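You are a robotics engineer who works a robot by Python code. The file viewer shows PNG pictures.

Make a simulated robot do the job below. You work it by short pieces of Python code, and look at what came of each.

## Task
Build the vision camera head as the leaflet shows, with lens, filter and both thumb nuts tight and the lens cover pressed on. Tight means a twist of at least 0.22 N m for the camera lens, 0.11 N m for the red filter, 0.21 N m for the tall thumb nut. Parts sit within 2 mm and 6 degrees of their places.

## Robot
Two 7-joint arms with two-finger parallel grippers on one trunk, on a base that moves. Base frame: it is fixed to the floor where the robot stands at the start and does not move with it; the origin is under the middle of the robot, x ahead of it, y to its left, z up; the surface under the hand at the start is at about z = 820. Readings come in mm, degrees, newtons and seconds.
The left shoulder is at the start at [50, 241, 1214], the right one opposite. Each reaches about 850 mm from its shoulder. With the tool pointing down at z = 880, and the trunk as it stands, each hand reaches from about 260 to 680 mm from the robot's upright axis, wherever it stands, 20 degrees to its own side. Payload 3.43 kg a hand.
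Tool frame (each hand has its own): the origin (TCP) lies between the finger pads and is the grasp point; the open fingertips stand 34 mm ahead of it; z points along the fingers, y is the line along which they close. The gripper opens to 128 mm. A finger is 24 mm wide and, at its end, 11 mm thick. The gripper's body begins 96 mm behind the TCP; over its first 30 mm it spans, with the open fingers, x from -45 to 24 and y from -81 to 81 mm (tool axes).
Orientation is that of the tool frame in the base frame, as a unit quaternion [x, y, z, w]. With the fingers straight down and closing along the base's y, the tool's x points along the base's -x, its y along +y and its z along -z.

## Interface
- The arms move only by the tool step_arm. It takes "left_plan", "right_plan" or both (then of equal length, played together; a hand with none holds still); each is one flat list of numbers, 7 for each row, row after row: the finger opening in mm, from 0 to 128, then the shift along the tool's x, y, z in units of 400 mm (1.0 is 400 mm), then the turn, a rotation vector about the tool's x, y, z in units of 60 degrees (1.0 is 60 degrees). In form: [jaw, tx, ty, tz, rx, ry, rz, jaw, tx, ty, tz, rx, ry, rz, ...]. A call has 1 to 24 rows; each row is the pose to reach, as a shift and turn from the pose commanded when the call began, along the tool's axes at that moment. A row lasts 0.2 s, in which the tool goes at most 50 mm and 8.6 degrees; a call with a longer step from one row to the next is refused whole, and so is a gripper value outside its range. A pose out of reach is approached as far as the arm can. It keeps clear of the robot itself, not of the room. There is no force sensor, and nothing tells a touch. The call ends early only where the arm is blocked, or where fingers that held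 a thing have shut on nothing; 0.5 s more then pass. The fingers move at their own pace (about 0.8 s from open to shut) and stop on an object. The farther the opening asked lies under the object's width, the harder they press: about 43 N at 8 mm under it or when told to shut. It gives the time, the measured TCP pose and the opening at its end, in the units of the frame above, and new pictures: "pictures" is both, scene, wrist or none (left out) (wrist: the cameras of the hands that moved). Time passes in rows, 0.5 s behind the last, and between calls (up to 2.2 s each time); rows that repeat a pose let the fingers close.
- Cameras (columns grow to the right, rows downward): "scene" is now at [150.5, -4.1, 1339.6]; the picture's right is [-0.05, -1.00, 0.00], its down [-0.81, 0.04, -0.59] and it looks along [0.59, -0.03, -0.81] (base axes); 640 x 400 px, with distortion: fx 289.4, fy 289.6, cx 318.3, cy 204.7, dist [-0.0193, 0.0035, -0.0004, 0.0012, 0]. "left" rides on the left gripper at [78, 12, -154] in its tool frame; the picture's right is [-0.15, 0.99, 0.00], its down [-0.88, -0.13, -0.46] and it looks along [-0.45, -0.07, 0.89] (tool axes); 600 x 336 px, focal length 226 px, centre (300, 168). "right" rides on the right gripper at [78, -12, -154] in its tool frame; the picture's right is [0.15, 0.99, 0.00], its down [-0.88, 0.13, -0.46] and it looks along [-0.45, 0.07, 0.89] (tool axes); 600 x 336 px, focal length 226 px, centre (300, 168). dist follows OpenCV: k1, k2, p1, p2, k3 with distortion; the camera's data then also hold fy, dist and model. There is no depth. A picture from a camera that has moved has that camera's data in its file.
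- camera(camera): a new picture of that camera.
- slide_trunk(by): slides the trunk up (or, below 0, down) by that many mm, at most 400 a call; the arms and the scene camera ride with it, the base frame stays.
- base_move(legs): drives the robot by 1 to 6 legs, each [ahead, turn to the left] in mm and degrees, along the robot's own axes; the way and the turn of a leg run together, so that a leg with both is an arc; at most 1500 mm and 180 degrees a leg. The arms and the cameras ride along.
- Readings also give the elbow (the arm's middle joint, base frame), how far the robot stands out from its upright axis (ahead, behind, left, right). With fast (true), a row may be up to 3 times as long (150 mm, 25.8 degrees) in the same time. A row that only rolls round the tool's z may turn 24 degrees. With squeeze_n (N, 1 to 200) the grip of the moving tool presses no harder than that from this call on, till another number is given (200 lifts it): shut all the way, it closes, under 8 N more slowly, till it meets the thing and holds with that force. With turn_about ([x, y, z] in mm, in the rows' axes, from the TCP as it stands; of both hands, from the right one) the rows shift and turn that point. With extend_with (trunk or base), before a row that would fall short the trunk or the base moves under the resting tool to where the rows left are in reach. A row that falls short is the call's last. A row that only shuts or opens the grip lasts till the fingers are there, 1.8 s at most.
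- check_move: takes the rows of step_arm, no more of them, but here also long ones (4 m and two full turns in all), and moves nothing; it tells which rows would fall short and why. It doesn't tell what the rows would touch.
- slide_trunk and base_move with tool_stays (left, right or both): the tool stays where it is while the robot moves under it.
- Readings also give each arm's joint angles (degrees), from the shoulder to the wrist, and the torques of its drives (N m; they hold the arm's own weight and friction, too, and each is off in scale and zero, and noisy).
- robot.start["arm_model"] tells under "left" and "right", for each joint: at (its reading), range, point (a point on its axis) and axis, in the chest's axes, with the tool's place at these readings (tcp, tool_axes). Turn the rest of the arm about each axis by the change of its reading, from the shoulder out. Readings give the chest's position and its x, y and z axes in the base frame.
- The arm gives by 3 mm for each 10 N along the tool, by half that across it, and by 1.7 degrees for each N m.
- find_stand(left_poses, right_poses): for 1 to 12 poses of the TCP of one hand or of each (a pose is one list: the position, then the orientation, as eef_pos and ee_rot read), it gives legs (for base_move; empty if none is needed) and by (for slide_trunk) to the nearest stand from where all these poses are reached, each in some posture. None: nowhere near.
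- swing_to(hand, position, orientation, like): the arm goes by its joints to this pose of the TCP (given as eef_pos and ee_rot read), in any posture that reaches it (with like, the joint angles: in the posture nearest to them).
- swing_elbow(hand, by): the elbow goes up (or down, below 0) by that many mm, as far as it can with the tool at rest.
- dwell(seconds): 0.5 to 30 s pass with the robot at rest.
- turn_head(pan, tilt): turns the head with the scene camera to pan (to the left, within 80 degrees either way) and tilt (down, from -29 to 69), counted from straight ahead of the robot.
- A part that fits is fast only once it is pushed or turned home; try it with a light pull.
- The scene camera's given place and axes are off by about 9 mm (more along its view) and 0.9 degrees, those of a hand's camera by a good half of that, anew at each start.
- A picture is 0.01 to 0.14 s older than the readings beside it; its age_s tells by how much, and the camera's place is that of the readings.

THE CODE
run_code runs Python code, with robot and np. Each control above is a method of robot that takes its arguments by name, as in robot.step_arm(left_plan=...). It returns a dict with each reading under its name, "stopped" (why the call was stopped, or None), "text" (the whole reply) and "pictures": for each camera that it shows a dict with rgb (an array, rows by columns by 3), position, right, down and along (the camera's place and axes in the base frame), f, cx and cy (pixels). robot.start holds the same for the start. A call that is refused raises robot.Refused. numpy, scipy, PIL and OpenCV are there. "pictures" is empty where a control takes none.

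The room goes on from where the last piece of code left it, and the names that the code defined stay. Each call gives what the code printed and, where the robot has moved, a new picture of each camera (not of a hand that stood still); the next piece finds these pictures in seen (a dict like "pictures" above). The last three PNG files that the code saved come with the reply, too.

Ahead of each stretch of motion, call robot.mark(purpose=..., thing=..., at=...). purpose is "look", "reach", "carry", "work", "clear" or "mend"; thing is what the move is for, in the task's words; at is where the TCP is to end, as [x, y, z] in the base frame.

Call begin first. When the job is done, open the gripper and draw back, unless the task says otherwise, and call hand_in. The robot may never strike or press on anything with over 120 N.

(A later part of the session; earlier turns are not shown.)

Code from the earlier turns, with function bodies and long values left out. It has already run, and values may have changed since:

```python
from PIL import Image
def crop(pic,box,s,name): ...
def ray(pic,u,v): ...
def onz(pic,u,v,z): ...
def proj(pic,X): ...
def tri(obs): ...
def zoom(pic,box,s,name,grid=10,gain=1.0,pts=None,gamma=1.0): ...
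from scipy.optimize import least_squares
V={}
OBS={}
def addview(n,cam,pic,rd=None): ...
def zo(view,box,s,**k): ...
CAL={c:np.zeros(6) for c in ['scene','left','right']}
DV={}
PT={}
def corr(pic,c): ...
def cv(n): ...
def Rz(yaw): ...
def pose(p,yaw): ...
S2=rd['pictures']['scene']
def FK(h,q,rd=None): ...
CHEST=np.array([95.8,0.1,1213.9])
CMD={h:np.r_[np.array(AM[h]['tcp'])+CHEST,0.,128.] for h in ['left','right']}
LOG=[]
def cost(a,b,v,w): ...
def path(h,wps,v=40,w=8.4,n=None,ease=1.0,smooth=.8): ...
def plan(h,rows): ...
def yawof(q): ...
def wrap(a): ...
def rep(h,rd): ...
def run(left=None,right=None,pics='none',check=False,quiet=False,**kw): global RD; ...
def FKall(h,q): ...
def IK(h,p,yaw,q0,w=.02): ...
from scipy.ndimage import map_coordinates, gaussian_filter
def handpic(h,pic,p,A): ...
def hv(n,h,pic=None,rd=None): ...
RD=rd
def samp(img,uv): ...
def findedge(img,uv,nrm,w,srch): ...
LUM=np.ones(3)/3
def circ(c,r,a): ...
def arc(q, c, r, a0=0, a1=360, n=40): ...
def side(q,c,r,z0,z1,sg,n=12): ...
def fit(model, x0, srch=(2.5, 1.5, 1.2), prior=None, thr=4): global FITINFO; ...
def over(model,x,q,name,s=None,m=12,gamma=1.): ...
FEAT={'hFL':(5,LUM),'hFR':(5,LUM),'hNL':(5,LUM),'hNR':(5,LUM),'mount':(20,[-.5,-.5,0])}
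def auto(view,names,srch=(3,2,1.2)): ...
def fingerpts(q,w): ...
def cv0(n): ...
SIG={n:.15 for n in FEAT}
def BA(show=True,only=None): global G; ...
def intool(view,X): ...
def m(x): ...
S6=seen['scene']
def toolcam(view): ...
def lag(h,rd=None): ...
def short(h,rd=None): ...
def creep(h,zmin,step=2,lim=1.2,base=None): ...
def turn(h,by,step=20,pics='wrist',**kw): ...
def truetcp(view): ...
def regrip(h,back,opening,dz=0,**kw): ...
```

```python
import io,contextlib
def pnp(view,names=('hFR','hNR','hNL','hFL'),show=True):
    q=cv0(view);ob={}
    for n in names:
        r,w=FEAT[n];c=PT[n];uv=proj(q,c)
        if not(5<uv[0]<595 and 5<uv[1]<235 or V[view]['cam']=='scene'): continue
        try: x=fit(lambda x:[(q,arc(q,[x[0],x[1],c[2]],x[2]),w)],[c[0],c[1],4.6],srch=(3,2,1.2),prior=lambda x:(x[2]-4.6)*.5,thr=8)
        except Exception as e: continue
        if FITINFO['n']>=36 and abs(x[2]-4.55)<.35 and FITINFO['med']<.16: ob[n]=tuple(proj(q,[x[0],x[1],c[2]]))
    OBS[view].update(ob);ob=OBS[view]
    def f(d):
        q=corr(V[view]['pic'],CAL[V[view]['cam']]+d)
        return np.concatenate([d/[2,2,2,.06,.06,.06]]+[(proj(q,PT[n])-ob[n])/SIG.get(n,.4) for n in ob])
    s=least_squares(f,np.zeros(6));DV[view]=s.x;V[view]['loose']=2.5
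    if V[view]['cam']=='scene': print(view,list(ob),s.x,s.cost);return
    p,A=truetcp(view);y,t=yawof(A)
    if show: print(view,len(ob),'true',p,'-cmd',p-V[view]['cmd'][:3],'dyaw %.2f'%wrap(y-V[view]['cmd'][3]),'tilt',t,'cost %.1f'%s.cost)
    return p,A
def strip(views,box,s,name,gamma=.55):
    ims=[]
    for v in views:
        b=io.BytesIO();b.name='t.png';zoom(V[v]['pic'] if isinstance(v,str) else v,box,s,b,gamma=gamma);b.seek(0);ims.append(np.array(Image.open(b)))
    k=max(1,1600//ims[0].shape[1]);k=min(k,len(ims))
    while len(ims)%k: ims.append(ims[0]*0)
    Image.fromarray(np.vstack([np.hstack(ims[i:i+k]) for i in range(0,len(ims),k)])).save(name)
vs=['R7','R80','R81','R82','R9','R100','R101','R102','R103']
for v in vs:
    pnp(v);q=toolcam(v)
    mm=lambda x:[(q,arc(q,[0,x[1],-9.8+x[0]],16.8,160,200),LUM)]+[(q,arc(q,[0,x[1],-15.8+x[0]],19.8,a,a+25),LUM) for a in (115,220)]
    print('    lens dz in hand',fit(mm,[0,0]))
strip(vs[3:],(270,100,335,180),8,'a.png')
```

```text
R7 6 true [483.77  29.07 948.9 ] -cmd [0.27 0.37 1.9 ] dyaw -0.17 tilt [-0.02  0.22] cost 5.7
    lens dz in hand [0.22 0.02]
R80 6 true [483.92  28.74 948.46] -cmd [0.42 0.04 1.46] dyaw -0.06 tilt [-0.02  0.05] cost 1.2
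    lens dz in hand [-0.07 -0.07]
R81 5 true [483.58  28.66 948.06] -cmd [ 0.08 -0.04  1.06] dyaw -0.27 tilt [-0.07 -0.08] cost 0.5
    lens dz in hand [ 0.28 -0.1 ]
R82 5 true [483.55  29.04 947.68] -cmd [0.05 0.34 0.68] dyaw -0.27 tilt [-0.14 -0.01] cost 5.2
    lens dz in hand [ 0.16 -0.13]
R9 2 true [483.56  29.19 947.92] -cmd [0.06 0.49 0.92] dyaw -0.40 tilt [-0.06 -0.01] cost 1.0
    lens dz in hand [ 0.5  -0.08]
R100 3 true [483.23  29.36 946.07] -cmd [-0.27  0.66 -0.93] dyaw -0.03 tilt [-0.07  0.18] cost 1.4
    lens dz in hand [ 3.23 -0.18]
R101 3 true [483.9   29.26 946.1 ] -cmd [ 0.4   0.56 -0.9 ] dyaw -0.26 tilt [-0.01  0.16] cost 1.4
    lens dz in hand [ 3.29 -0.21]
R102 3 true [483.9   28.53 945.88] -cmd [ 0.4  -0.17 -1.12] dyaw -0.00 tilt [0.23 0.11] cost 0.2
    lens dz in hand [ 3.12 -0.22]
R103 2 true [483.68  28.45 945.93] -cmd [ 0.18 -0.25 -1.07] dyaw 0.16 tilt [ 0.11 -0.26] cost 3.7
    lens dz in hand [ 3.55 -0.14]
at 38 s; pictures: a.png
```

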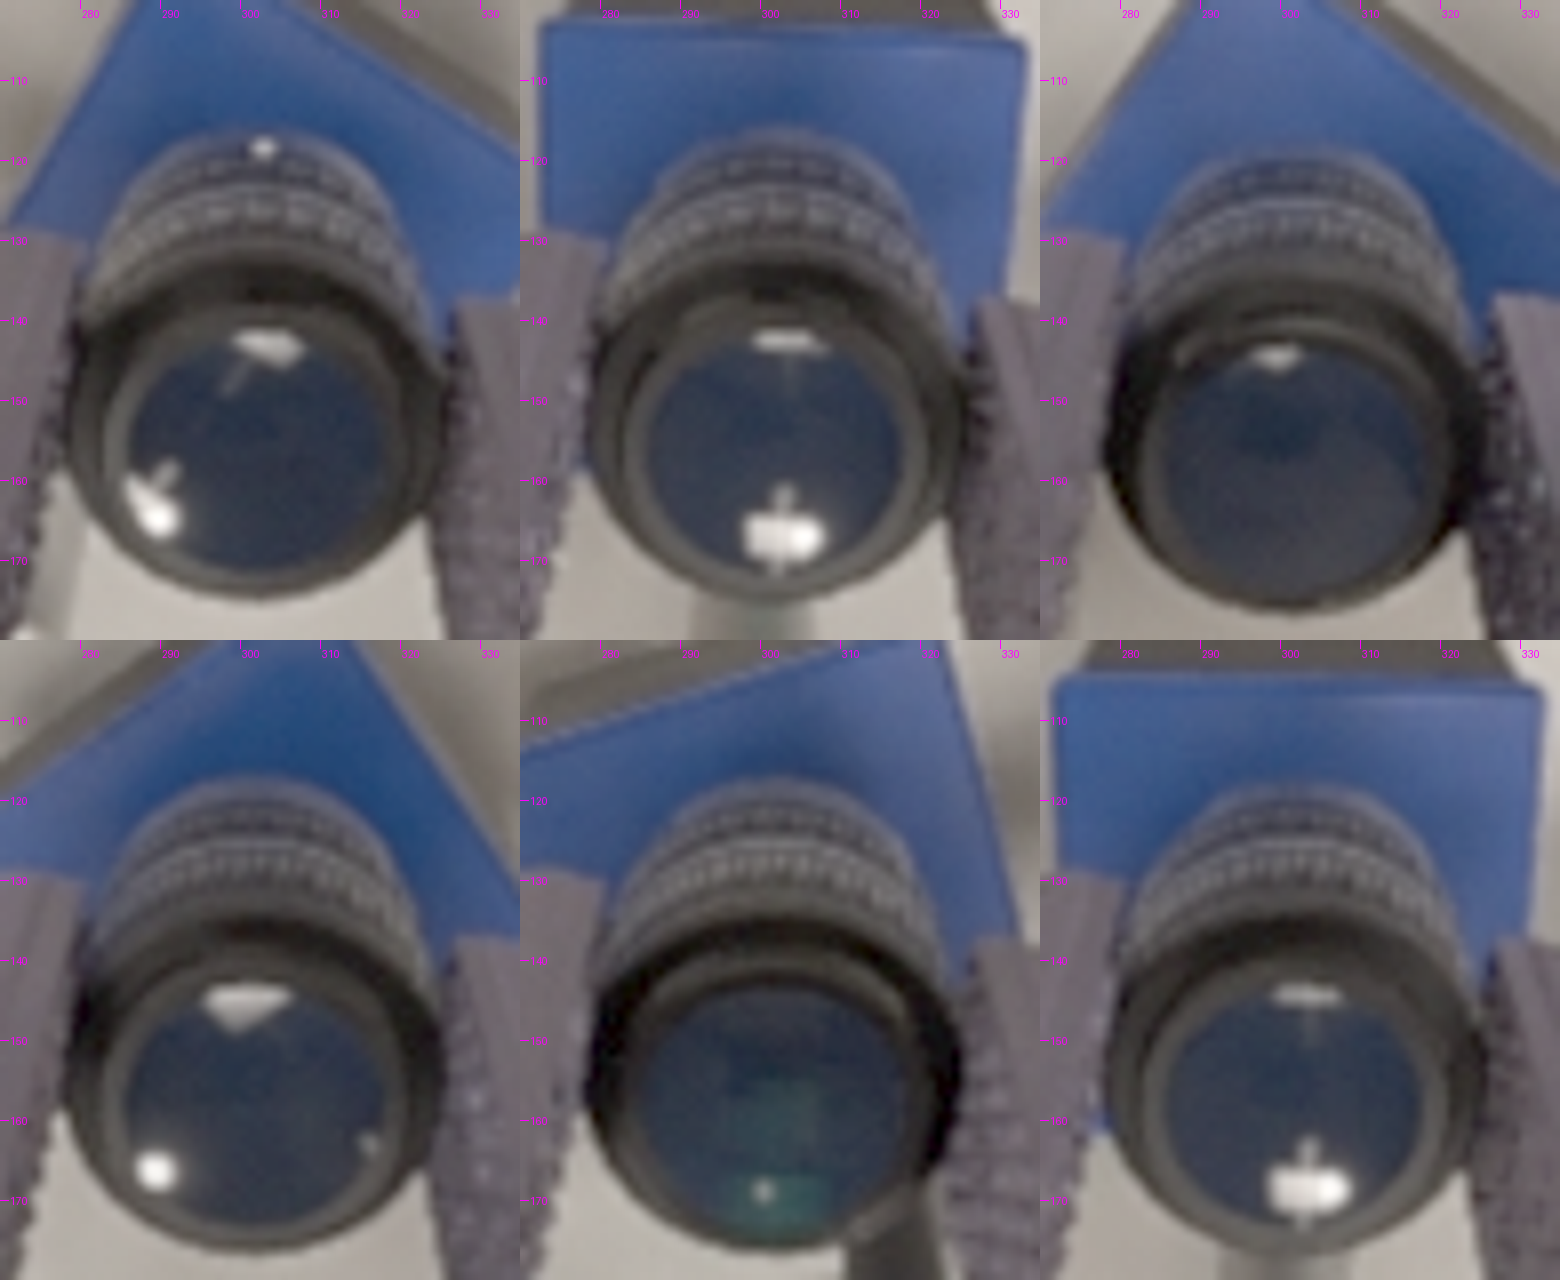

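```python
def unwrap(v,c,r,z0,z1,a0=-75,a1=75):
    q=toolcam(v);rows=[]
    for z in np.linspace(z0,z1,90): rows.append(samp(q['rgb'],proj(q,arc(q,[c[0],c[1],z],r,a0,a1,900)[0])))
    a=np.array(rows).mean(2);a=a/gaussian_filter(a,(40,60));return np.clip((a-.5)*230,0,255).astype(np.uint8)
Image.fromarray(np.vstack([unwrap(v,(0,0) if i<5 else (.7,0),18.5,-52+(0 if i<5 else 1.5),-26+(0 if i<5 else 1.5)) for i,v in enumerate(vs)])).save('a.png')
def force(h,rd,free):
    ps,ax=FKall(h,rd[h+'_joint angles']);p=FK(h,rd[h+'_joint angles'])[0]-[0,0,25]
    J=np.cross(ax,(p-ps)/1000)[:6];w=1/np.array([.4,.4,.35,.3,.08,.08])
    return np.linalg.lstsq(J*w[:,None],-(np.array(rd[h+'_joint torques'])[:6]-free[:6])*w,rcond=None)[0]
free=np.array([14.8,0,7.15,0.1,.05,.02,0])
for r_ in LOG[-12:]: print(r_['cmd']['right'],force('right',r_,free),lag('left',r_),r_['chest position'],r_['right_joint angles'])
```

```text
[483.5  28.7 951.   70.    0. ] [-0.24 -0.19  0.99] [1.27 0.52 5.35] [95.4, 0.0, 1214.2] [91.6, 8.9, -96.6, 97.4, -89.3, 83.2, -161.4]
[483.5  28.7 949.   70.    0. ] [-0.97 -0.25 -1.15] [1.27 0.52 5.35] [95.2, 0.0, 1214.1] [91.4, 8.9, -96.8, 97.5, -89.6, 83.0, -161.3]
[483.5  28.7 947.   70.    0. ] [-3.09 -1.31  6.58] [1.27 0.52 5.35] [95.6, 0.2, 1213.8] [91.4, 8.9, -96.8, 97.3, -89.5, 83.0, -161.5]
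[483.5  28.7 947.  -30.    0. ] [-0.1  -0.23  3.14] [0.9  0.69 5.35] [95.9, 0.2, 1213.4] [92.4, 8.6, -97.8, 97.2, -88.6, 82.3, -61.6]
[ 483.5   28.7  947.  -130.     0. ] [-1.68 -1.04  3.94] [0.9  0.72 3.4 ] [95.5, -0.9, 1215.9] [93.1, 8.4, -99.1, 97.0, -87.9, 81.1, 38.5]
[ 483.5   28.7  947.  -230.     0. ] [0.01 0.33 3.51] [0.83 0.4  1.13] [94.3, 0.9, 1218.5] [93.8, 8.2, -100.1, 97.1, -87.3, 80.0, 138.6]
[ 483.5   28.7  947.  -260.     0. ] [0.12 0.41 3.43] [0.83 0.4  1.13] [94.4, 0.9, 1218.5] [94.0, 8.2, -100.3, 97.1, -87.2, 79.8, 168.7]
[483.5  28.7 947.   26.    0. ] [0.11 0.08 0.33] [0.83 0.4  1.13] [94.5, 0.9, 1218.5] [90.8, 8.9, -97.2, 97.7, -90.4, 82.7, -117.5]
[483.5  28.7 947.  -46.    0. ] [-1.54  2.46 -2.59] [0.96 0.81 3.94] [95.7, -0.3, 1215.0] [91.8, 8.7, -97.9, 97.3, -89.1, 82.1, -45.6]
[ 483.5   28.7  947.  -118.     0. ] [-0.43  3.09 -1.99] [1.13 0.03 2.1 ] [96.2, -0.6, 1217.1] [92.1, 8.6, -98.5, 97.1, -88.9, 81.5, 26.6]
[ 483.5   28.7  947.  -190.     0. ] [ 0.06  0.94 -6.62] [0.98 0.7  0.7 ] [96.8, -0.8, 1220.4] [92.6, 8.5, -99.3, 97.3, -88.8, 80.7, 98.5]
[ 483.5   28.7  947.  -262.     0. ] [-1.02 -1.81 -6.64] [0.98 0.7  0.7 ] [96.8, -1.1, 1220.5] [92.6, 8.2, -99.4, 97.1, -88.7, 81.0, 170.5]
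at 38 s; pictures: a.png
```

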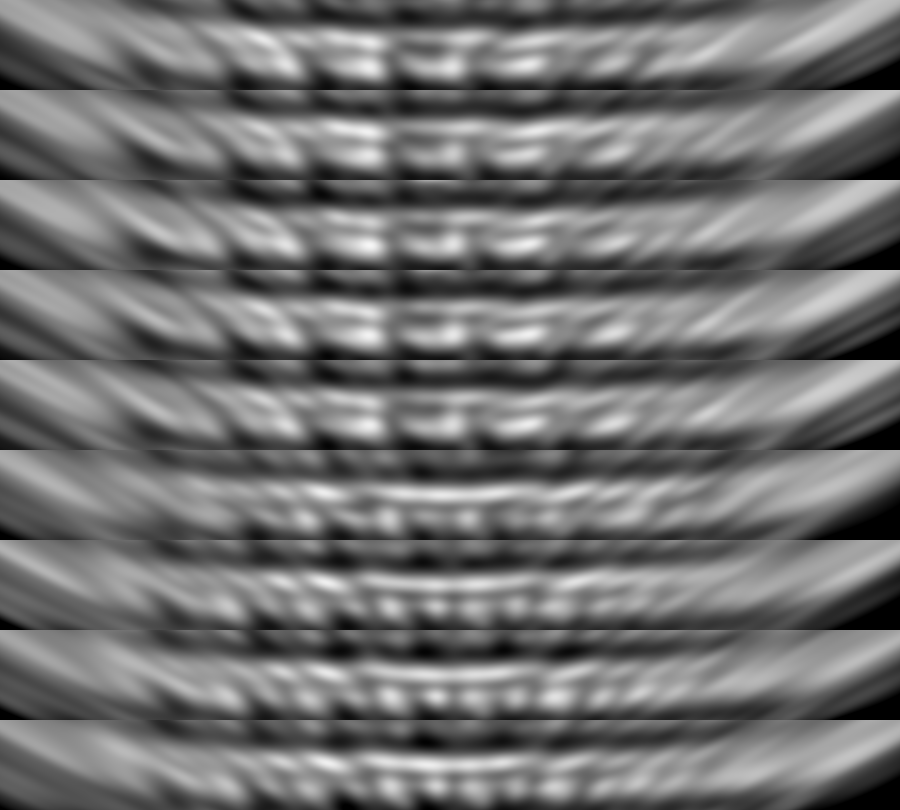

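```python
CMD['right'][2]=947
regrip('right',330,50)
c=CMD['right'].copy();c[2]-=1;c[3]-=8
rd=run(right=[c+[0,0,0,-19*i,0] for i in range(4)],quiet=True,pics='wrist');short('right');hv('R110','right',rd['pictures']['right']);print(force('right',rd,free))
vs=['R110']
for i in range(1,5):
    if abs(rd['right_joint torques'][6])>.2: break
    rd=turn('right',-65.5,step=18);hv('R11%d'%i,'right',rd['pictures']['right']);vs.append('R11%d'%i);print(force('right',rd,free))
for v in vs: pnp(v)
Image.fromarray(np.vstack([unwrap(v,(0.3,0),18.5,-51,-25) for i,v in enumerate(vs)])).save('a.png')
```

```text
z 947.0 yaw 68 fk [0.11 0.54 1.01] rd [-0.2  0.   0.8] dyaw -0.02 -0.10 tilt [-0.03  0.25] w 39.2 J7 -159.4 tq [13.34, 0.82, 5.61, 0.29, -0.07, 0.42, -0.04]
z 946.0 yaw 3 fk [0.06 0.09 1.33] rd [ 0.  -0.3  1.6] dyaw 0.09 0.24 tilt [0.11 0.  ] w 39.1 J7 -94.8 tq [12.85, 0.95, 4.9, 0.35, 0.02, 0.5, 0.08]
[-0.01  1.87  5.53]
z 946.0 yaw -62 fk [-0.07  0.16  0.33] rd [-0.2 -0.4  1.5] dyaw -0.02 0.11 tilt [ 0.2  -0.12] w 39.1 J7 -29.0 tq [13.36, 0.28, 5.95, 0.17, 0.03, 0.12, 0.04]
[-0.05  0.39  3.83]
z 946.0 yaw -128 fk [-0.29  0.08 -1.94] rd [-0.4 -0.4  1.3] dyaw -0.20 -0.21 tilt [-0.05 -0.15] w 39.1 J7 36.6 tq [13.3, 0.54, 5.92, 0.47, 0.09, 0.05, 0.07]
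[0.2  0.2  3.95]
z 946.0 yaw -194 fk [-0.32  0.66  0.02] rd [-0.4  0.6  1.5] dyaw -0.17 0.05 tilt [-0.24 -0.09] w 39.1 J7 101.7 tq [13.34, -0.15, 5.67, 0.06, 0.12, 0.29, 0.07]
[0.32 0.95 3.88]
z 946.0 yaw -259 fk [ 0.24 -0.03 -0.57] rd [-0.2  0.7  1.3] dyaw -0.13 -0.11 tilt [0.06 0.25] w 39.1 J7 167.4 tq [13.35, 0.03, 5.78, 0.06, 0.21, 0.28, 0.05]
[0.59 0.95 3.53]
R110 3 true [483.91  28.98 947.41] -cmd [0.41 0.28 1.41] dyaw 0.17 tilt [0.09 0.1 ] cost 0.3
R111 4 true [483.68  28.65 947.12] -cmd [ 0.18 -0.05  1.12] dyaw 0.18 tilt [ 0.19 -0.12] cost 4.1
R112 3 true [483.63  28.43 946.93] -cmd [ 0.13 -0.27  0.93] dyaw -0.13 tilt [-0.09 -0.17] cost 2.0
R113 3 true [483.32  28.79 946.87] -cmd [-0.18  0.09  0.87] dyaw 0.02 tilt [-0.23 -0.02] cost 1.8
R114 2 true [483.15  29.07 946.61] -cmd [-0.35  0.37  0.61] dyaw -0.11 tilt [-0.    0.18] cost 0.2
at 50 s; pictures: scene, a.png
```

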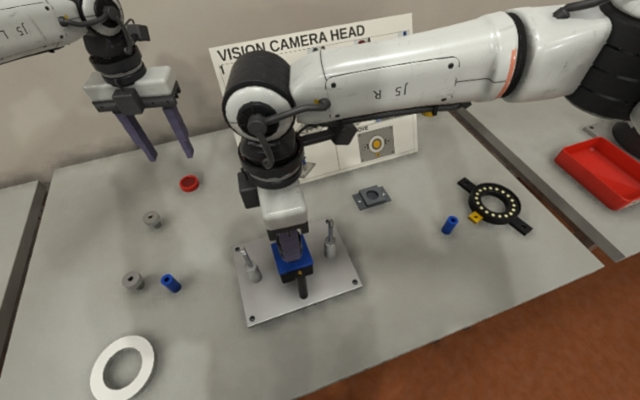

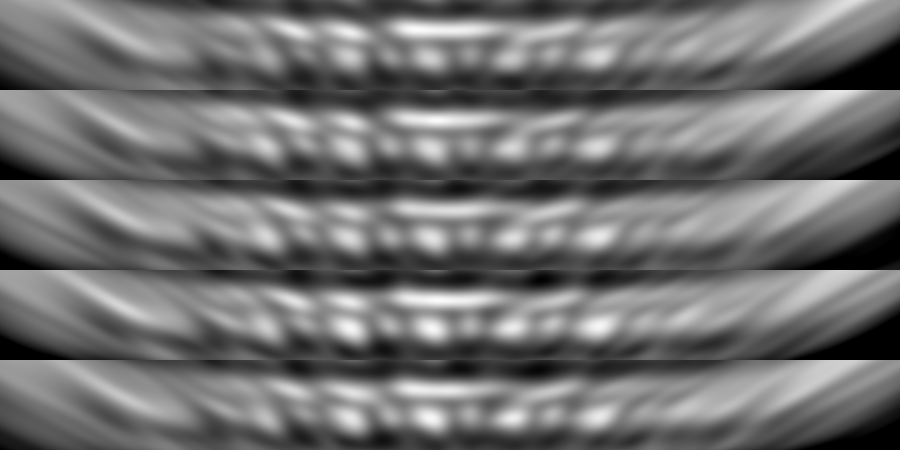

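```python
def lensz(vs):
    qs=[cv(v) for v in vs]
    mm=lambda x:[(q,arc(q,[x[0],x[1],x[2]],16.8,160,200,15),LUM) for q in qs]+[(q,arc(q,[x[0],x[1],x[2]-6],19.8,a,a+25,10),LUM) for a in (115,220) for q in qs]
    return fit(mm,[483.4,28.8,938],prior=lambda x:(x[:2]-PT['mount'][:2])*(30 if len(vs)==1 else .1))
for vs in (['R7','R80','R81','R82','R9'],['R100','R101','R102','R103'],['R110','R111','R112','R113','R114']):
    print(lensz(vs),[round(lensz([v])[2],2) for v in vs])
# holder height
q4=cv('R4');s=dict(cv('S2'),rgb=S6['rgb'])
print('holder top corner',tri([(q4,245+36.3,100+14.6),(s,260+1135/9,175+211/9)]),tri([(q4,245+83.0,100+21.3),(s,260+975/9,175+260/9)]))
o,d=ray(s,260+1012/9,175+166/9);print('hole top',o+d*(637.6-o[0])/d[0])
q=cv('R3');print('thread bottom?',[ (z,proj(q,[483.44,28.8,z])) for z in (891.7,885,880,875)])
zoom(seen['scene'],(255,195,335,290),10,'a.png',gamma=.6)
```

```text
[483.76  28.96 939.11] [np.float64(939.98), np.float64(939.37), np.float64(938.61), np.float64(938.85), np.float64(939.34)]
[483.59  28.92 938.58] [np.float64(938.2), np.float64(938.42), np.float64(938.23), np.float64(938.98)]
[483.66  28.83 937.6 ] [np.float64(938.16), np.float64(937.67), np.float64(937.87), np.float64(936.95), np.float64(937.65)]
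holder top corner (array([ 624.03, -172.91,  829.32]), [array([0.05, 0.08]), array([0.04, 0.02])]) (array([ 610.04, -130.92,  833.19]), [array([-0.19, -0.49]), array([-0.18, -0.15])])
hole top [ 637.6  -144.99  832.41]
thread bottom? [(891.7, array([510.3 ,  65.72])), (885, array([505.22,  65.4 ])), (880, array([501.59,  65.17])), (875, array([498.09,  64.95]))]
at 50 s; pictures: a.png
```

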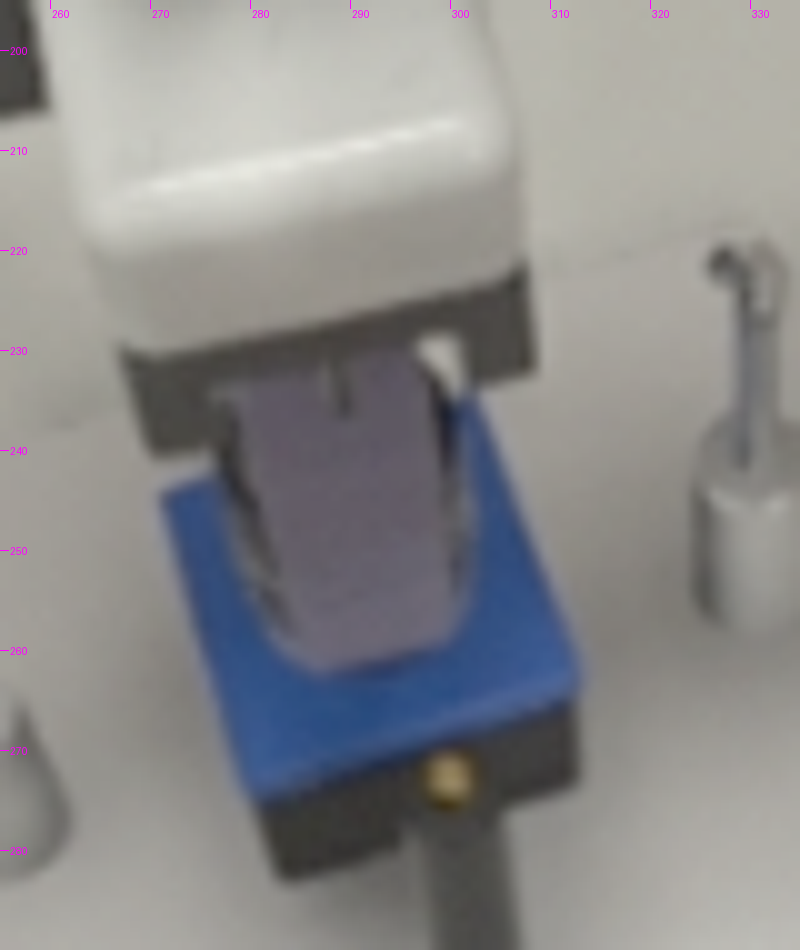

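```python
CMD['right'][2]=946
regrip('right',328,50)
vs=[]
for i in range(5):
    rd=turn('right',-65.5,step=18);hv('R12%d'%i,'right',rd['pictures']['right']);vs.append('R12%d'%i);print(force('right',rd,free))
    if abs(rd['right_joint torques'][6])>.2: break
for v in vs: pnp(v)
print(lensz(vs))
Image.fromarray(np.vstack([unwrap(v,(0.3,0),18.5,-51,-25) for i,v in enumerate(vs)])).save('a.png')
```

```text
z 946.0 yaw 69 fk [-0.25 -0.28 -2.78] rd [0.4 0.1 0.9] dyaw 0.22 0.21 tilt [0.12 0.22] w 39.5 J7 -160.9 tq [15.04, 1.47, 6.56, -0.39, -0.52, 0.55, -0.02]
z 946.0 yaw 4 fk [-0.05  0.12 -0.77] rd [0.3 0.3 0.8] dyaw -0.06 -0.15 tilt [-0.12  0.23] w 39.5 J7 -95.2 tq [14.85, 0.94, 6.9, -0.88, -0.45, 0.2, 0.04]
[-2.    0.75  0.91]
z 946.0 yaw -62 fk [ 0.24 -0.25 -0.85] rd [0.3 0.4 0.6] dyaw -0.01 0.04 tilt [0.02 0.26] w 39.5 J7 -29.6 tq [14.83, 0.28, 6.97, 0.23, -0.15, 0.07, 0.08]
[-0.65  0.21  0.47]
z 946.0 yaw -128 fk [ 0.01  0.24 -1.91] rd [0.4 0.5 0.5] dyaw -0.04 0.03 tilt [0.21 0.1 ] w 39.5 J7 36.1 tq [14.27, -0.35, 6.87, 0.13, 0.06, 0.28, 0.03]
[0.19 0.84 0.7 ]
z 946.0 yaw -193 fk [-0.08 -0.08 -2.93] rd [-0.4 -0.7  0.4] dyaw -0.09 -0.05 tilt [0.03 0.23] w 39.5 J7 101.4 tq [14.58, -0.46, 6.62, 0.34, -0.05, 0.15, 0.05]
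[-0.18  0.39  1.11]
z 946.0 yaw -258 fk [-0.61 -0.14 -3.95] rd [-0.5 -0.7  0.3] dyaw -0.14 -0.10 tilt [0.16 0.02] w 39.5 J7 167.1 tq [15.05, -0.57, 7.05, -0.16, 0.2, 0.07, 0.0]
[ 0.48  0.14 -0.48]
R120 3 true [483.49  28.74 946.05] -cmd [-0.01  0.04  0.05] dyaw -0.04 tilt [-0.2  0.2] cost 1.4
R121 4 true [483.59  28.94 945.81] -cmd [ 0.09  0.24 -0.19] dyaw 0.05 tilt [0.06 0.23] cost 0.5
R122 3 true [483.65  28.81 945.69] -cmd [ 0.15  0.11 -0.31] dyaw 0.03 tilt [0.22 0.1 ] cost 0.4
R123 3 true [483.63  28.47 945.51] -cmd [ 0.13 -0.23 -0.49] dyaw -0.02 tilt [-0.02  0.17] cost 0.7
R124 2 true [483.43  28.83 945.39] -cmd [-0.07  0.13 -0.61] dyaw -0.09 tilt [ 0.07 -0.04] cost 0.6
[483.63  28.81 936.93]
at 61 s; pictures: scene, a.png
```

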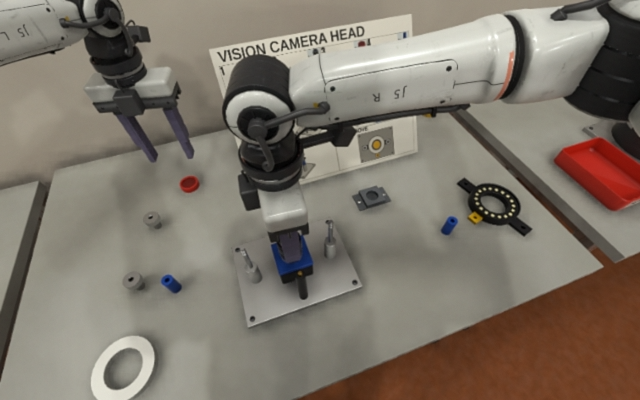

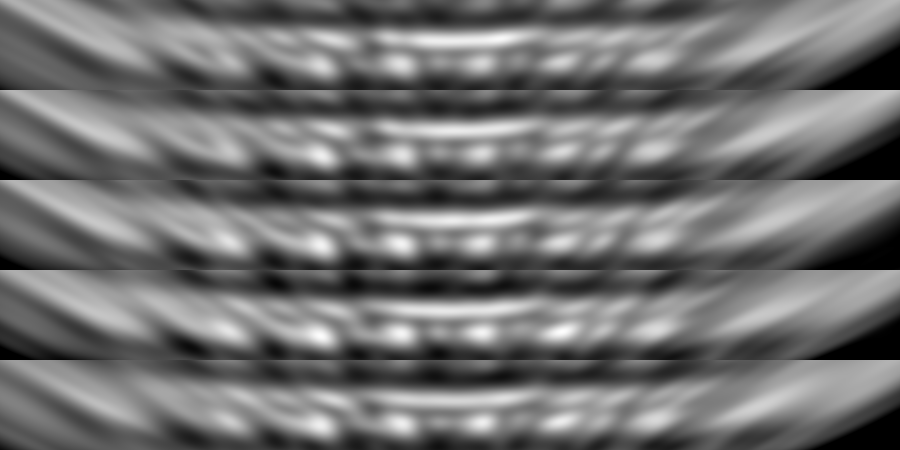

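```python
CMD['right'][2]=946
done=False
for g in range(2):
    regrip('right',327,50,dz=-.8)
    vs=[]
    for i in range(3):
        rd=turn('right',-109,step=19);v='R%d%d'%(13+g,i);hv(v,'right',rd['pictures']['right']);vs.append(v);print(force('right',rd,free))
        if abs(rd['right_joint torques'][6])>.17: done=True;break
    for v in vs: pnp(v)
    print(lensz(vs))
    Image.fromarray(np.vstack([unwrap(v,(0.3,0),18.5,-51,-25) for i,v in enumerate(vs)])).save('a.png')
    break
```

```text
z 945.2 yaw 68 fk [ 0.3  -0.18 -3.73] rd [-0.8 -0.3 -1. ] dyaw 0.06 0.13 tilt [-0.13  0.19] w 39.0 J7 -160.4 tq [14.58, -0.27, 6.86, 0.29, 0.12, 0.15, 0.04]
z 945.2 yaw -40 fk [-0.06 -0.23 -1.23] rd [-1.  -0.1 -1.2] dyaw -0.10 -0.22 tilt [0.19 0.18] w 39.0 J7 -50.7 tq [18.29, 1.22, 9.03, 0.42, 0.16, 0.82, -0.07]
[ 0.53  3.19 -9.84]
z 945.2 yaw -150 fk [-0.02 -0.01 -0.07] rd [0.7 0.1 2.6] dyaw 0.71 0.86 tilt [ 0.36 -0.02] w 39.5 J7 57.3 tq [14.99, 0.57, 7.1, -0.73, -0.15, 0.47, 0.37]
[-0.83  1.67 -0.63]
R130 3 true [483.52  28.82 943.88] -cmd [ 0.02  0.12 -1.32] dyaw -0.13 tilt [0.18 0.17] cost 0.5
R131 3 true [483.83  28.99 946.9 ] -cmd [0.33 0.29 1.7 ] dyaw 0.82 tilt [0.33 0.03] cost 0.8
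[483.66  28.67 936.06]
at 69 s; pictures: scene, right, a.png
```

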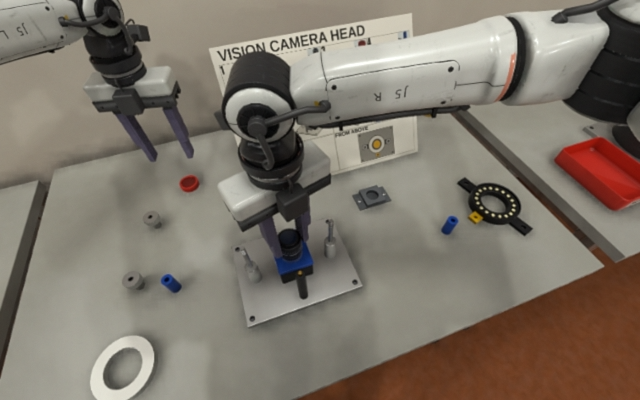

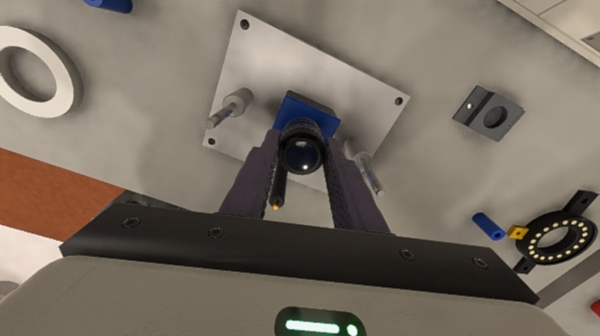

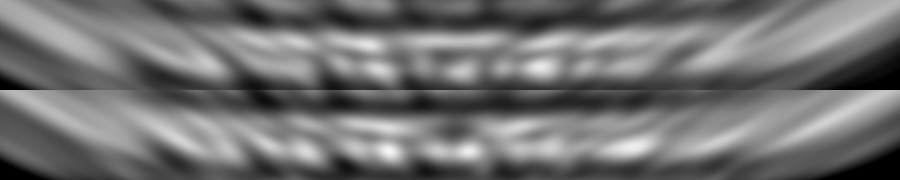

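```python
RED=[-1,1,0];BLUE=[1,0,-1]
def cyl(q,x,w,top=True,bot=True,sides=True):
    # x: cx,cy,r,ztop,zbot
    o=[]
    if top:o.append((q,arc(q,[x[0],x[1],x[3]],x[2],100,260,20),w))
    if bot:o.append((q,arc(q,[x[0],x[1],x[4]],x[2],-75,75,20),w))
    if sides:o+=[(q,side(q,x,x[2],x[4]+1,x[3]-1,sg,8),w) for sg in (1,-1)]
    return o
def vis(X,cams=('left','right'),m=15):
    o=[]
    for v in V:
        if V[v]['cam'] in cams:
            q=cv(v);u=proj(q,X)
            if (np.array(X)-q['position'])@q['along']>0 and m<u[0]<600-m and m<u[1]<215: o.append((v,u.round().astype(int).tolist()))
    return o
def overs(model,x,qs,name,size=420,m=8,gamma=.8):
    ims=[]
    for q in qs:
        pts=np.vstack([np.atleast_2d(proj(a,p[0])) for a,p,w in model(x) if a['rgb'] is q['rgb']])
        c=(pts.min(0)+pts.max(0))/2;h=int((pts.max(0)-pts.min(0)).max()/2+m);c=c.astype(int)
        b=io.BytesIO();b.name='t.png';zoom(q,(c[0]-h,c[1]-h,c[0]+h,c[1]+h),max(2,round(size/2/h)),b,pts=pts,gamma=gamma,grid=0);b.seek(0)
        ims.append(np.array(Image.open(b).resize((size,size),Image.BICUBIC)))
    k=min(len(ims),1700//size)
    while len(ims)%k: ims.append(ims[0]*0)
    Image.fromarray(np.vstack([np.hstack(ims[i:i+k]) for i in range(0,len(ims),k)])).save(name)
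for n in ('filt','spR','spL','nut1','nut2'): print(n,PT[n],vis(PT[n]))
qs=[cv(v) for v in ('L4','R82','S2','R2')]
mm=lambda x:sum([cyl(q,x,RED) for q in qs],[])
xf=fit(mm,[707.3,270.3,21.5,833,820]);print(xf,FITINFO);overs(mm,xf,qs,'a.png')
qs=[cv(v) for v in ('R131','R0','S2','R2')]
xs=fit(mm,[542.5,-283.5,9.5,859,820]);print(xs,FITINFO);overs(mm,xs,qs,'b.png')
qs=[cv(v) for v in ('L0','L2','S2','R0')]
xl=fit(mm,[458,248,9.5,859,820]);print(xl,FITINFO);overs(mm,xl,qs,'c.png')
```

```text
filt [707.34 270.5  833.39] [('L0', [383, 199]), ('L2', [384, 165]), ('L4', [300, 119]), ('R80', [513, 203]), ('R82', [29, 116]), ('R100', [560, 147]), ('R130', [546, 168])]
spR [ 543.92 -284.02  858.76] [('L0', [136, 175]), ('R0', [310, 179]), ('L2', [114, 135]), ('R2', [319, 135])]
spL [457.91 247.95 859.8 ] [('L0', [379, 101]), ('R0', [572, 177]), ('L2', [379, 44]), ('R80', [518, 16]), ('R102', [116, 154]), ('R110', [494, 145]), ('R113', [122, 163]), ('R120', [493, 146]), ('R123', [121, 163])]
nut1 [599.14 318.56 854.26] [('L0', [410, 161]), ('L2', [414, 118]), ('R2', [584, 198]), ('R3', [565, 214]), ('L4', [272, 205]), ('R80', [577, 128]), ('R82', [85, 203])]
nut2 [466.23 316.34 854.16] [('L0', [414, 100]), ('L2', [419, 43]), ('R102', [60, 147]), ('R110', [537, 160]), ('R113', [68, 159]), ('R120', [536, 162]), ('R123', [67, 158])]
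[707.16 270.42  20.81 832.91 822.01] {'n': 216, 'med': 0.2, 'sd': array([0.08, 0.09, 0.07, 0.17, 0.26])}
numpy/_core/fromnumeric.py:3860: RuntimeWarning: Mean of empty slice.
  return _methods._mean(a, axis=axis, dtype=dtype,
numpy/_core/_methods.py:144: RuntimeWarning: invalid value encountered in scalar divide
  ret = ret.dtype.type(ret / rcount)
[ 542.5 -283.5    9.5  859.   820. ] {'n': 0, 'med': nan, 'sd': None}
code12:33: RuntimeWarning: invalid value encountered in arccos
  d=q['position'][:2]-np.array(c[:2]);a=np.degrees(np.arctan2(d[1],d[0])+sg*np.arccos(min(1,r/np.linalg.norm(d))))
[457.77 247.38   3.59 858.79 820.  ] {'n': 65, 'med': 0.16, 'sd': None}
at 69 s; pictures: a.png, b.png, c.png
```

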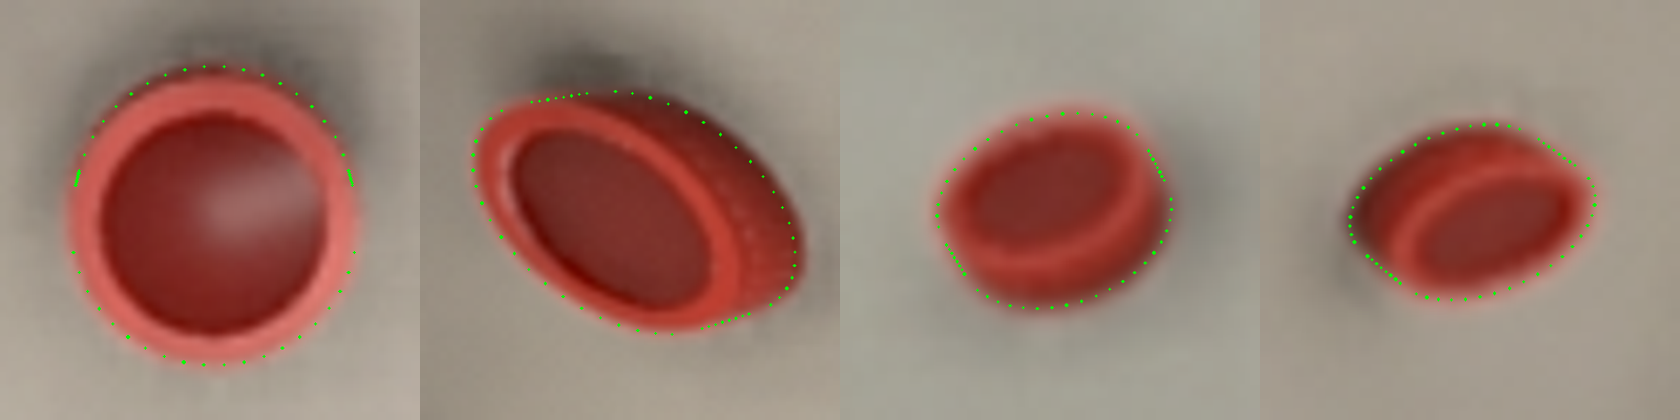

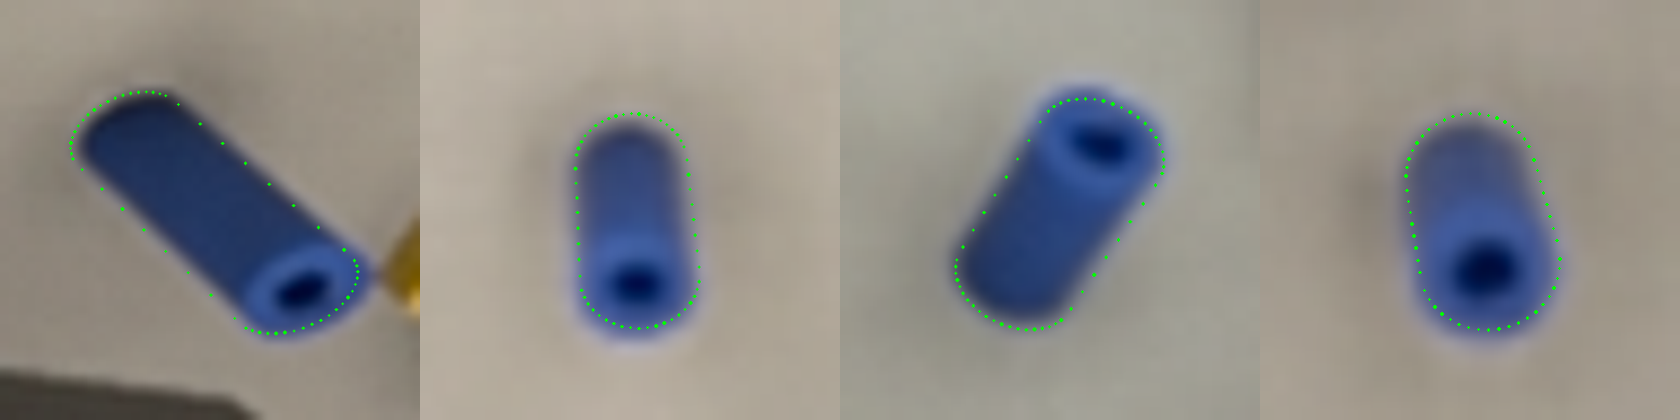

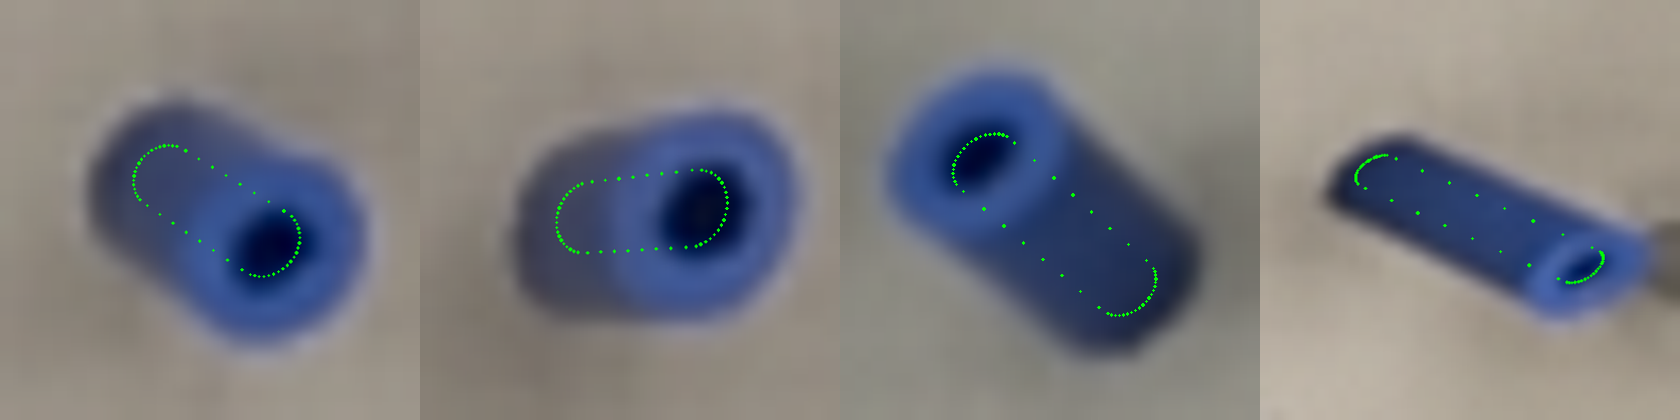

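```python
mm=lambda x:sum([cyl(q,x,LUM) for q in qs],[])
qs=[cv(v) for v in ('L4','R82','S2','R100','R130')]
xf=fit(mm,[707.3,270.3,21.5,833,820]);print(xf,FITINFO);overs(mm,xf,qs,'a.png',330)
qs=[cv(v) for v in ('R131','R0','S2','R2','L2')]
xs=fit(mm,[543.5,-283.5,9.5,859,820]);print(xs,FITINFO);overs(mm,xs,qs,'b.png',330)
qs=[cv(v) for v in ('L0','R102','R110','R113','R120')]
xl=fit(mm,[458,248,9.5,859,820]);print(xl,FITINFO);overs(mm,xl,qs,'c.png',330)
print(intool('L4',xf[[0,1,3]]),truetcp('L4')[0],yawof(truetcp('L4')[1]))
print(IK('left',(483.5,28.8,970),250,RD['left_joint angles']))
```

```text
[707.42 270.58  20.7  832.81 820.4 ] {'n': 255, 'med': 0.16, 'sd': array([0.08, 0.08, 0.06, 0.13, 0.15])}
[ 543.52 -283.85    9.36  860.34  820.43] {'n': 280, 'med': 0.1, 'sd': array([0.06, 0.08, 0.06, 0.14, 0.16])}
[458.66 247.94   9.57 860.48 820.52] {'n': 280, 'med': 0.1, 'sd': array([0.04, 0.1 , 0.04, 0.14, 0.17])}
[  3.1    0.56 117.29] [703.85 270.92 950.1 ] (np.float64(-176.86510777892425), array([0.21, 0.02]))
(array([ 105.61,   16.84, -109.06,  105.98,  -79.04,   72.4 ,  154.93]), np.float64(0.022849108854474057), array([ 438.57,  312.99, 1293.15]))
at 69 s; pictures: a.png, b.png, c.png
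```

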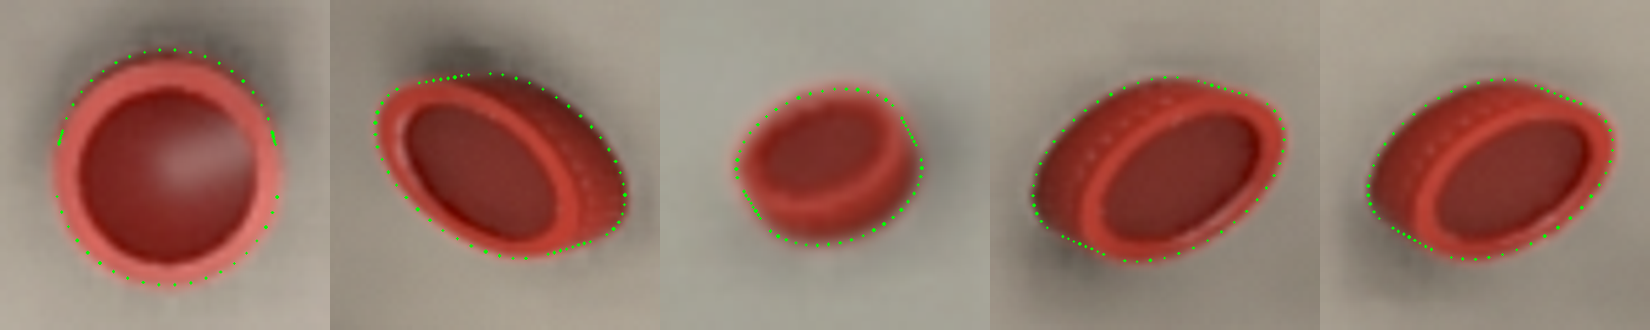

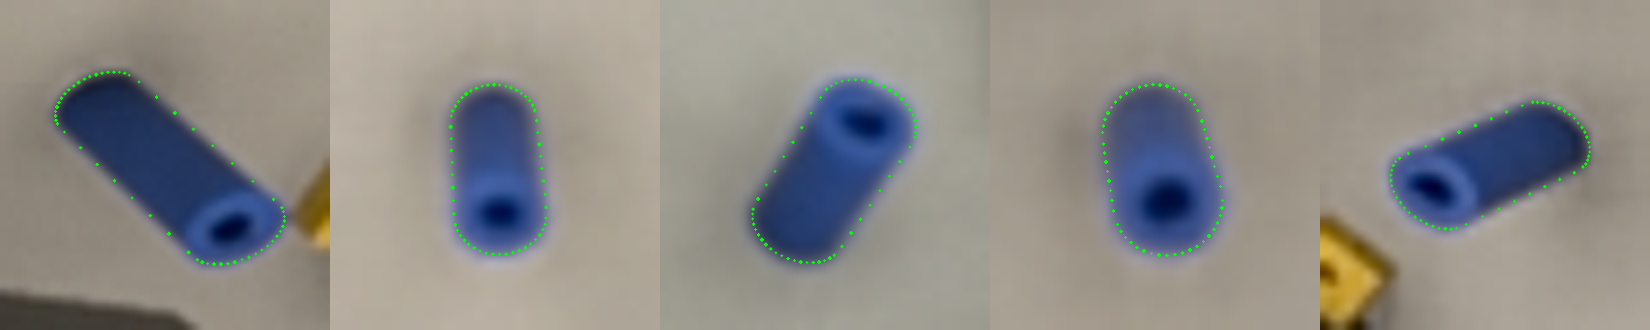

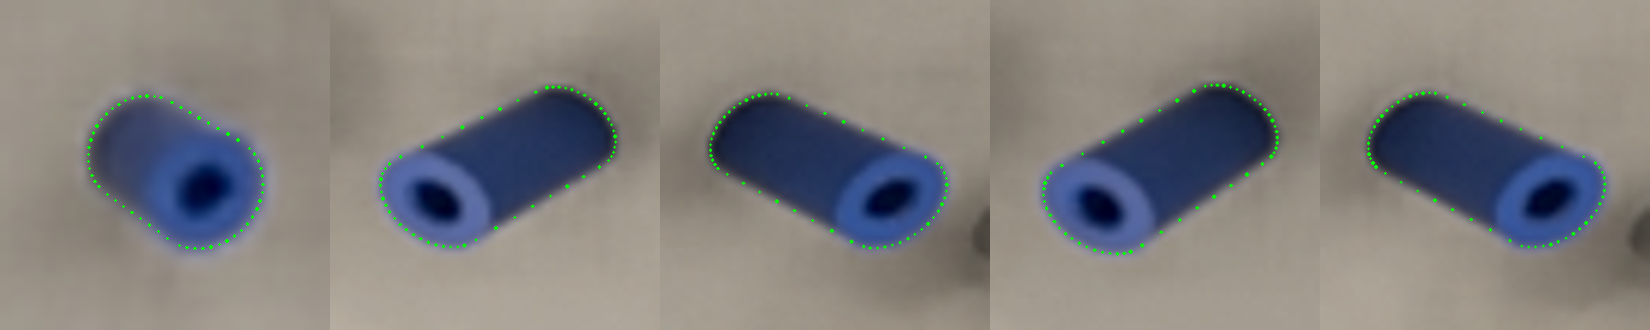

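```python
robot.mark(purpose="clear",thing="camera lens",at=[483.5,28.7,1000])
c=CMD['right'].copy();c[4]=54
run(right=[c],quiet=True)
robot.mark(purpose="reach",thing="red filter",at=[707.2,270.3,857])
rr=path('right',[(483.5,28.7,1005,c[3],54,25),(505,-70,1015,c[3],50),(543.5,-283.8,940,c[3],44)],v=40)
rl=path('left',[(707.2,270.3,885,190,60,20),(707.2,270.3,857,190,58,10)])
run(rl,rr,check=True)
rd=run(rl,rr);print(rd['chest position'])
```

```text
13 every row is in reach
l cmd [707.2 270.3 857.  190.   58. ] rd [-0.3 -0.4  0.9] fk [ 0.1  -0.36 -1.85] dyaw 0.21 0.08 tilt [0.11 0.01] [ 0.08 -0.13] w 58.1 
    q [83.5, 25.0, -106.2, 46.6, -81.0, 72.1, 31.1] tq [13.78, 0.04, 4.08, 0.14, -0.1, -0.09, 0.07] 
r cmd [ 543.5 -283.8  940.  -149.5   44. ] rd [ 0.3  0.4 -2.5] fk [ 0.59  1.34 -3.89] dyaw -0.01 -0.04 tilt [-0.08 -0.14] [-0.01 -0.01] w 44.9 
    q [90.0, 57.0, -98.4, 105.0, -92.2, 81.9, 17.7] tq [13.24, -0.4, 6.71, 0.69, -0.03, 0.1, 0.01] 
[95.3, -0.2, 1221.4]
at 74 s; pictures: scene, right, left
```

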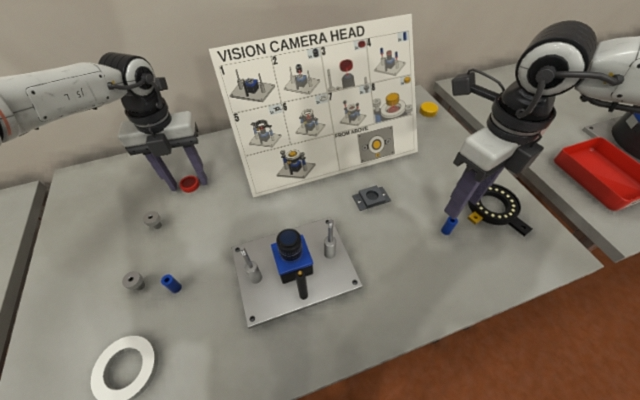

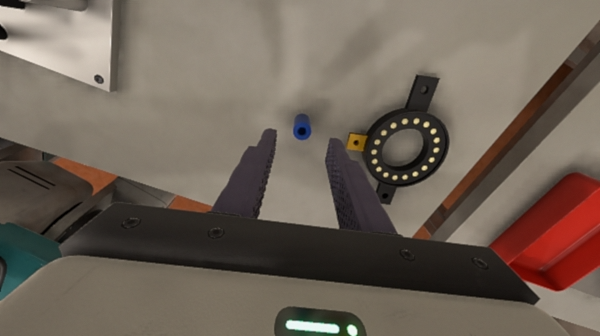

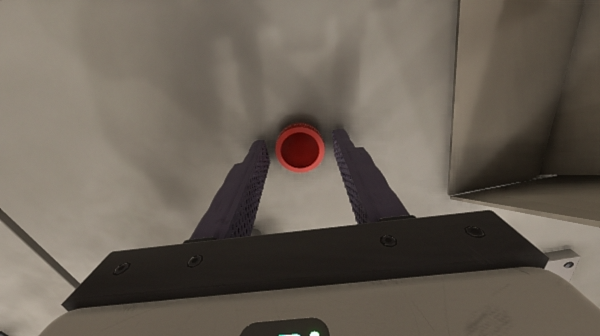

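```python
SREF=cv('S2');CH0=np.array([95.8,.1,1213.9])
def trunk(pic):
    global SC
    def cam(dz): return dict(SREF,rgb=pic['rgb'],position=SREF['position']+[0,0,dz])
    d0=pic['position'][2]-V['S2']['pic']['position'][2]
    x=fit(lambda x:[(cam(x[0]),arc(SREF,PT[n],4.6),LUM) for n in ('hNL','hNR')],[d0]);SC=cam(x[0]);CHEST[:]=CH0+[0,0,x[0]];return x[0]
print(trunk(S2),trunk(seen['scene']),FITINFO);short('left');short('right')
hv('L20','left');hv('R20','right');pnp('L20');pnp('R20')
q=cv('L20')
def mfil(q,x): return [(q,arc(q,x[:3],16.5),[1,0,0]),(q,arc(q,x[:3],20.9,100,260),[0,1,0])]
x=fit(lambda x:mfil(q,[x[0],x[1],833]),[707.4,270.5]);print(x,FITINFO,intool('L20',[x[0],x[1],833]))
overs(lambda x:mfil(q,[x[0],x[1],833]),x,[q],'a.png',700,m=25)
```

```text
0.49456893262087254 7.325692448965904 {'n': 80, 'med': 0.0, 'sd': array([0.23])}
z 857.0 yaw 190 fk [ 0.1  -0.36  1.28] rd [-0.3 -0.4  0.9] dyaw 0.21 0.08 tilt [0.11 0.01] w 58.1 J7 31.1 tq [13.78, 0.04, 4.08, 0.14, -0.1, -0.09, 0.07]
z 940.0 yaw -150 fk [ 0.59  1.34 -0.76] rd [ 0.3  0.4 -2.5] dyaw -0.01 -0.04 tilt [-0.08 -0.14] w 44.9 J7 17.7 tq [13.24, -0.4, 6.71, 0.69, -0.03, 0.1, 0.01]
L20 0 true [707.25 270.12 857.64] -cmd [ 0.05 -0.18  0.64] dyaw 0.15 tilt [ 0.1  -0.06] cost 0.0
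R20 1 true [ 545.02 -283.23  938.82] -cmd [ 1.52  0.57 -1.18] dyaw -0.03 tilt [-0.04 -0.08] cost 0.3
[707.58 270.28] {'n': 77, 'med': 0.11, 'sd': array([0.05, 0.06])} [ 0.31 -0.13 24.64]
at 74 s; pictures: a.png
```

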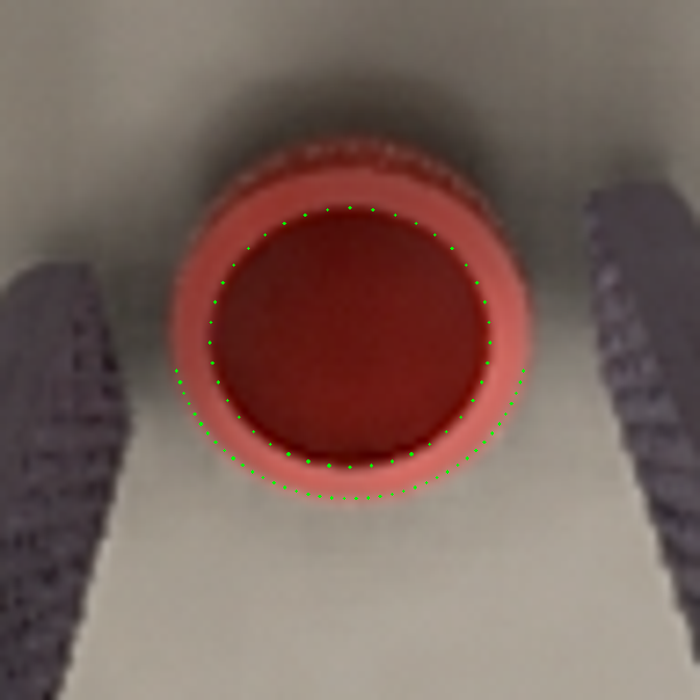

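```python
CH0[2]-=.49;CHEST[2]-=.49
rd=run(left=[[707.4,270.3,856.3,190,0]],squeeze_n=10,pics='wrist');hv('L21','left',rd['pictures']['left'])
assert 38<rd['left_width']<45
robot.mark(purpose="carry",thing="red filter",at=[483.5,28.8,968])
rl=path('left',[(707.4,270.3,880,190,0,15),(635,250,985,212,0),(515,70,1015,250,0),(483.5,28.8,995,260,0,20)],v=38)
run(left=rl,check=True)
rd=run(left=rl)
```

```text
l cmd [707.4 270.3 856.3 190.    0. ] rd [-0.6 -0.9  0.8] fk [0.21 0.66 0.69] dyaw 0.21 0.27 tilt [0.11 0.01] [ 0.12 -0.12] w 41.6 
    q [83.4, 25.0, -106.2, 46.4, -81.0, 72.0, 31.1] tq [13.52, 0.97, 3.71, -0.26, -0.16, -0.23, 0.15] 
16 every row is in reach
l cmd [483.5  28.8 995.  260.    0. ] rd [-0.3 -0.1  0.4] fk [-0.07  0.64 -0.2 ] dyaw -0.30 -0.25 tilt [ 0.22 -0.26] [ 0.26 -0.14] w 41.6 
    q [106.4, 18.0, -105.8, 106.4, -77.9, 75.6, 164.5] tq [10.27, 1.35, 5.18, -0.78, -0.11, -0.1, 0.17]
at 79 s; pictures: scene, left
```

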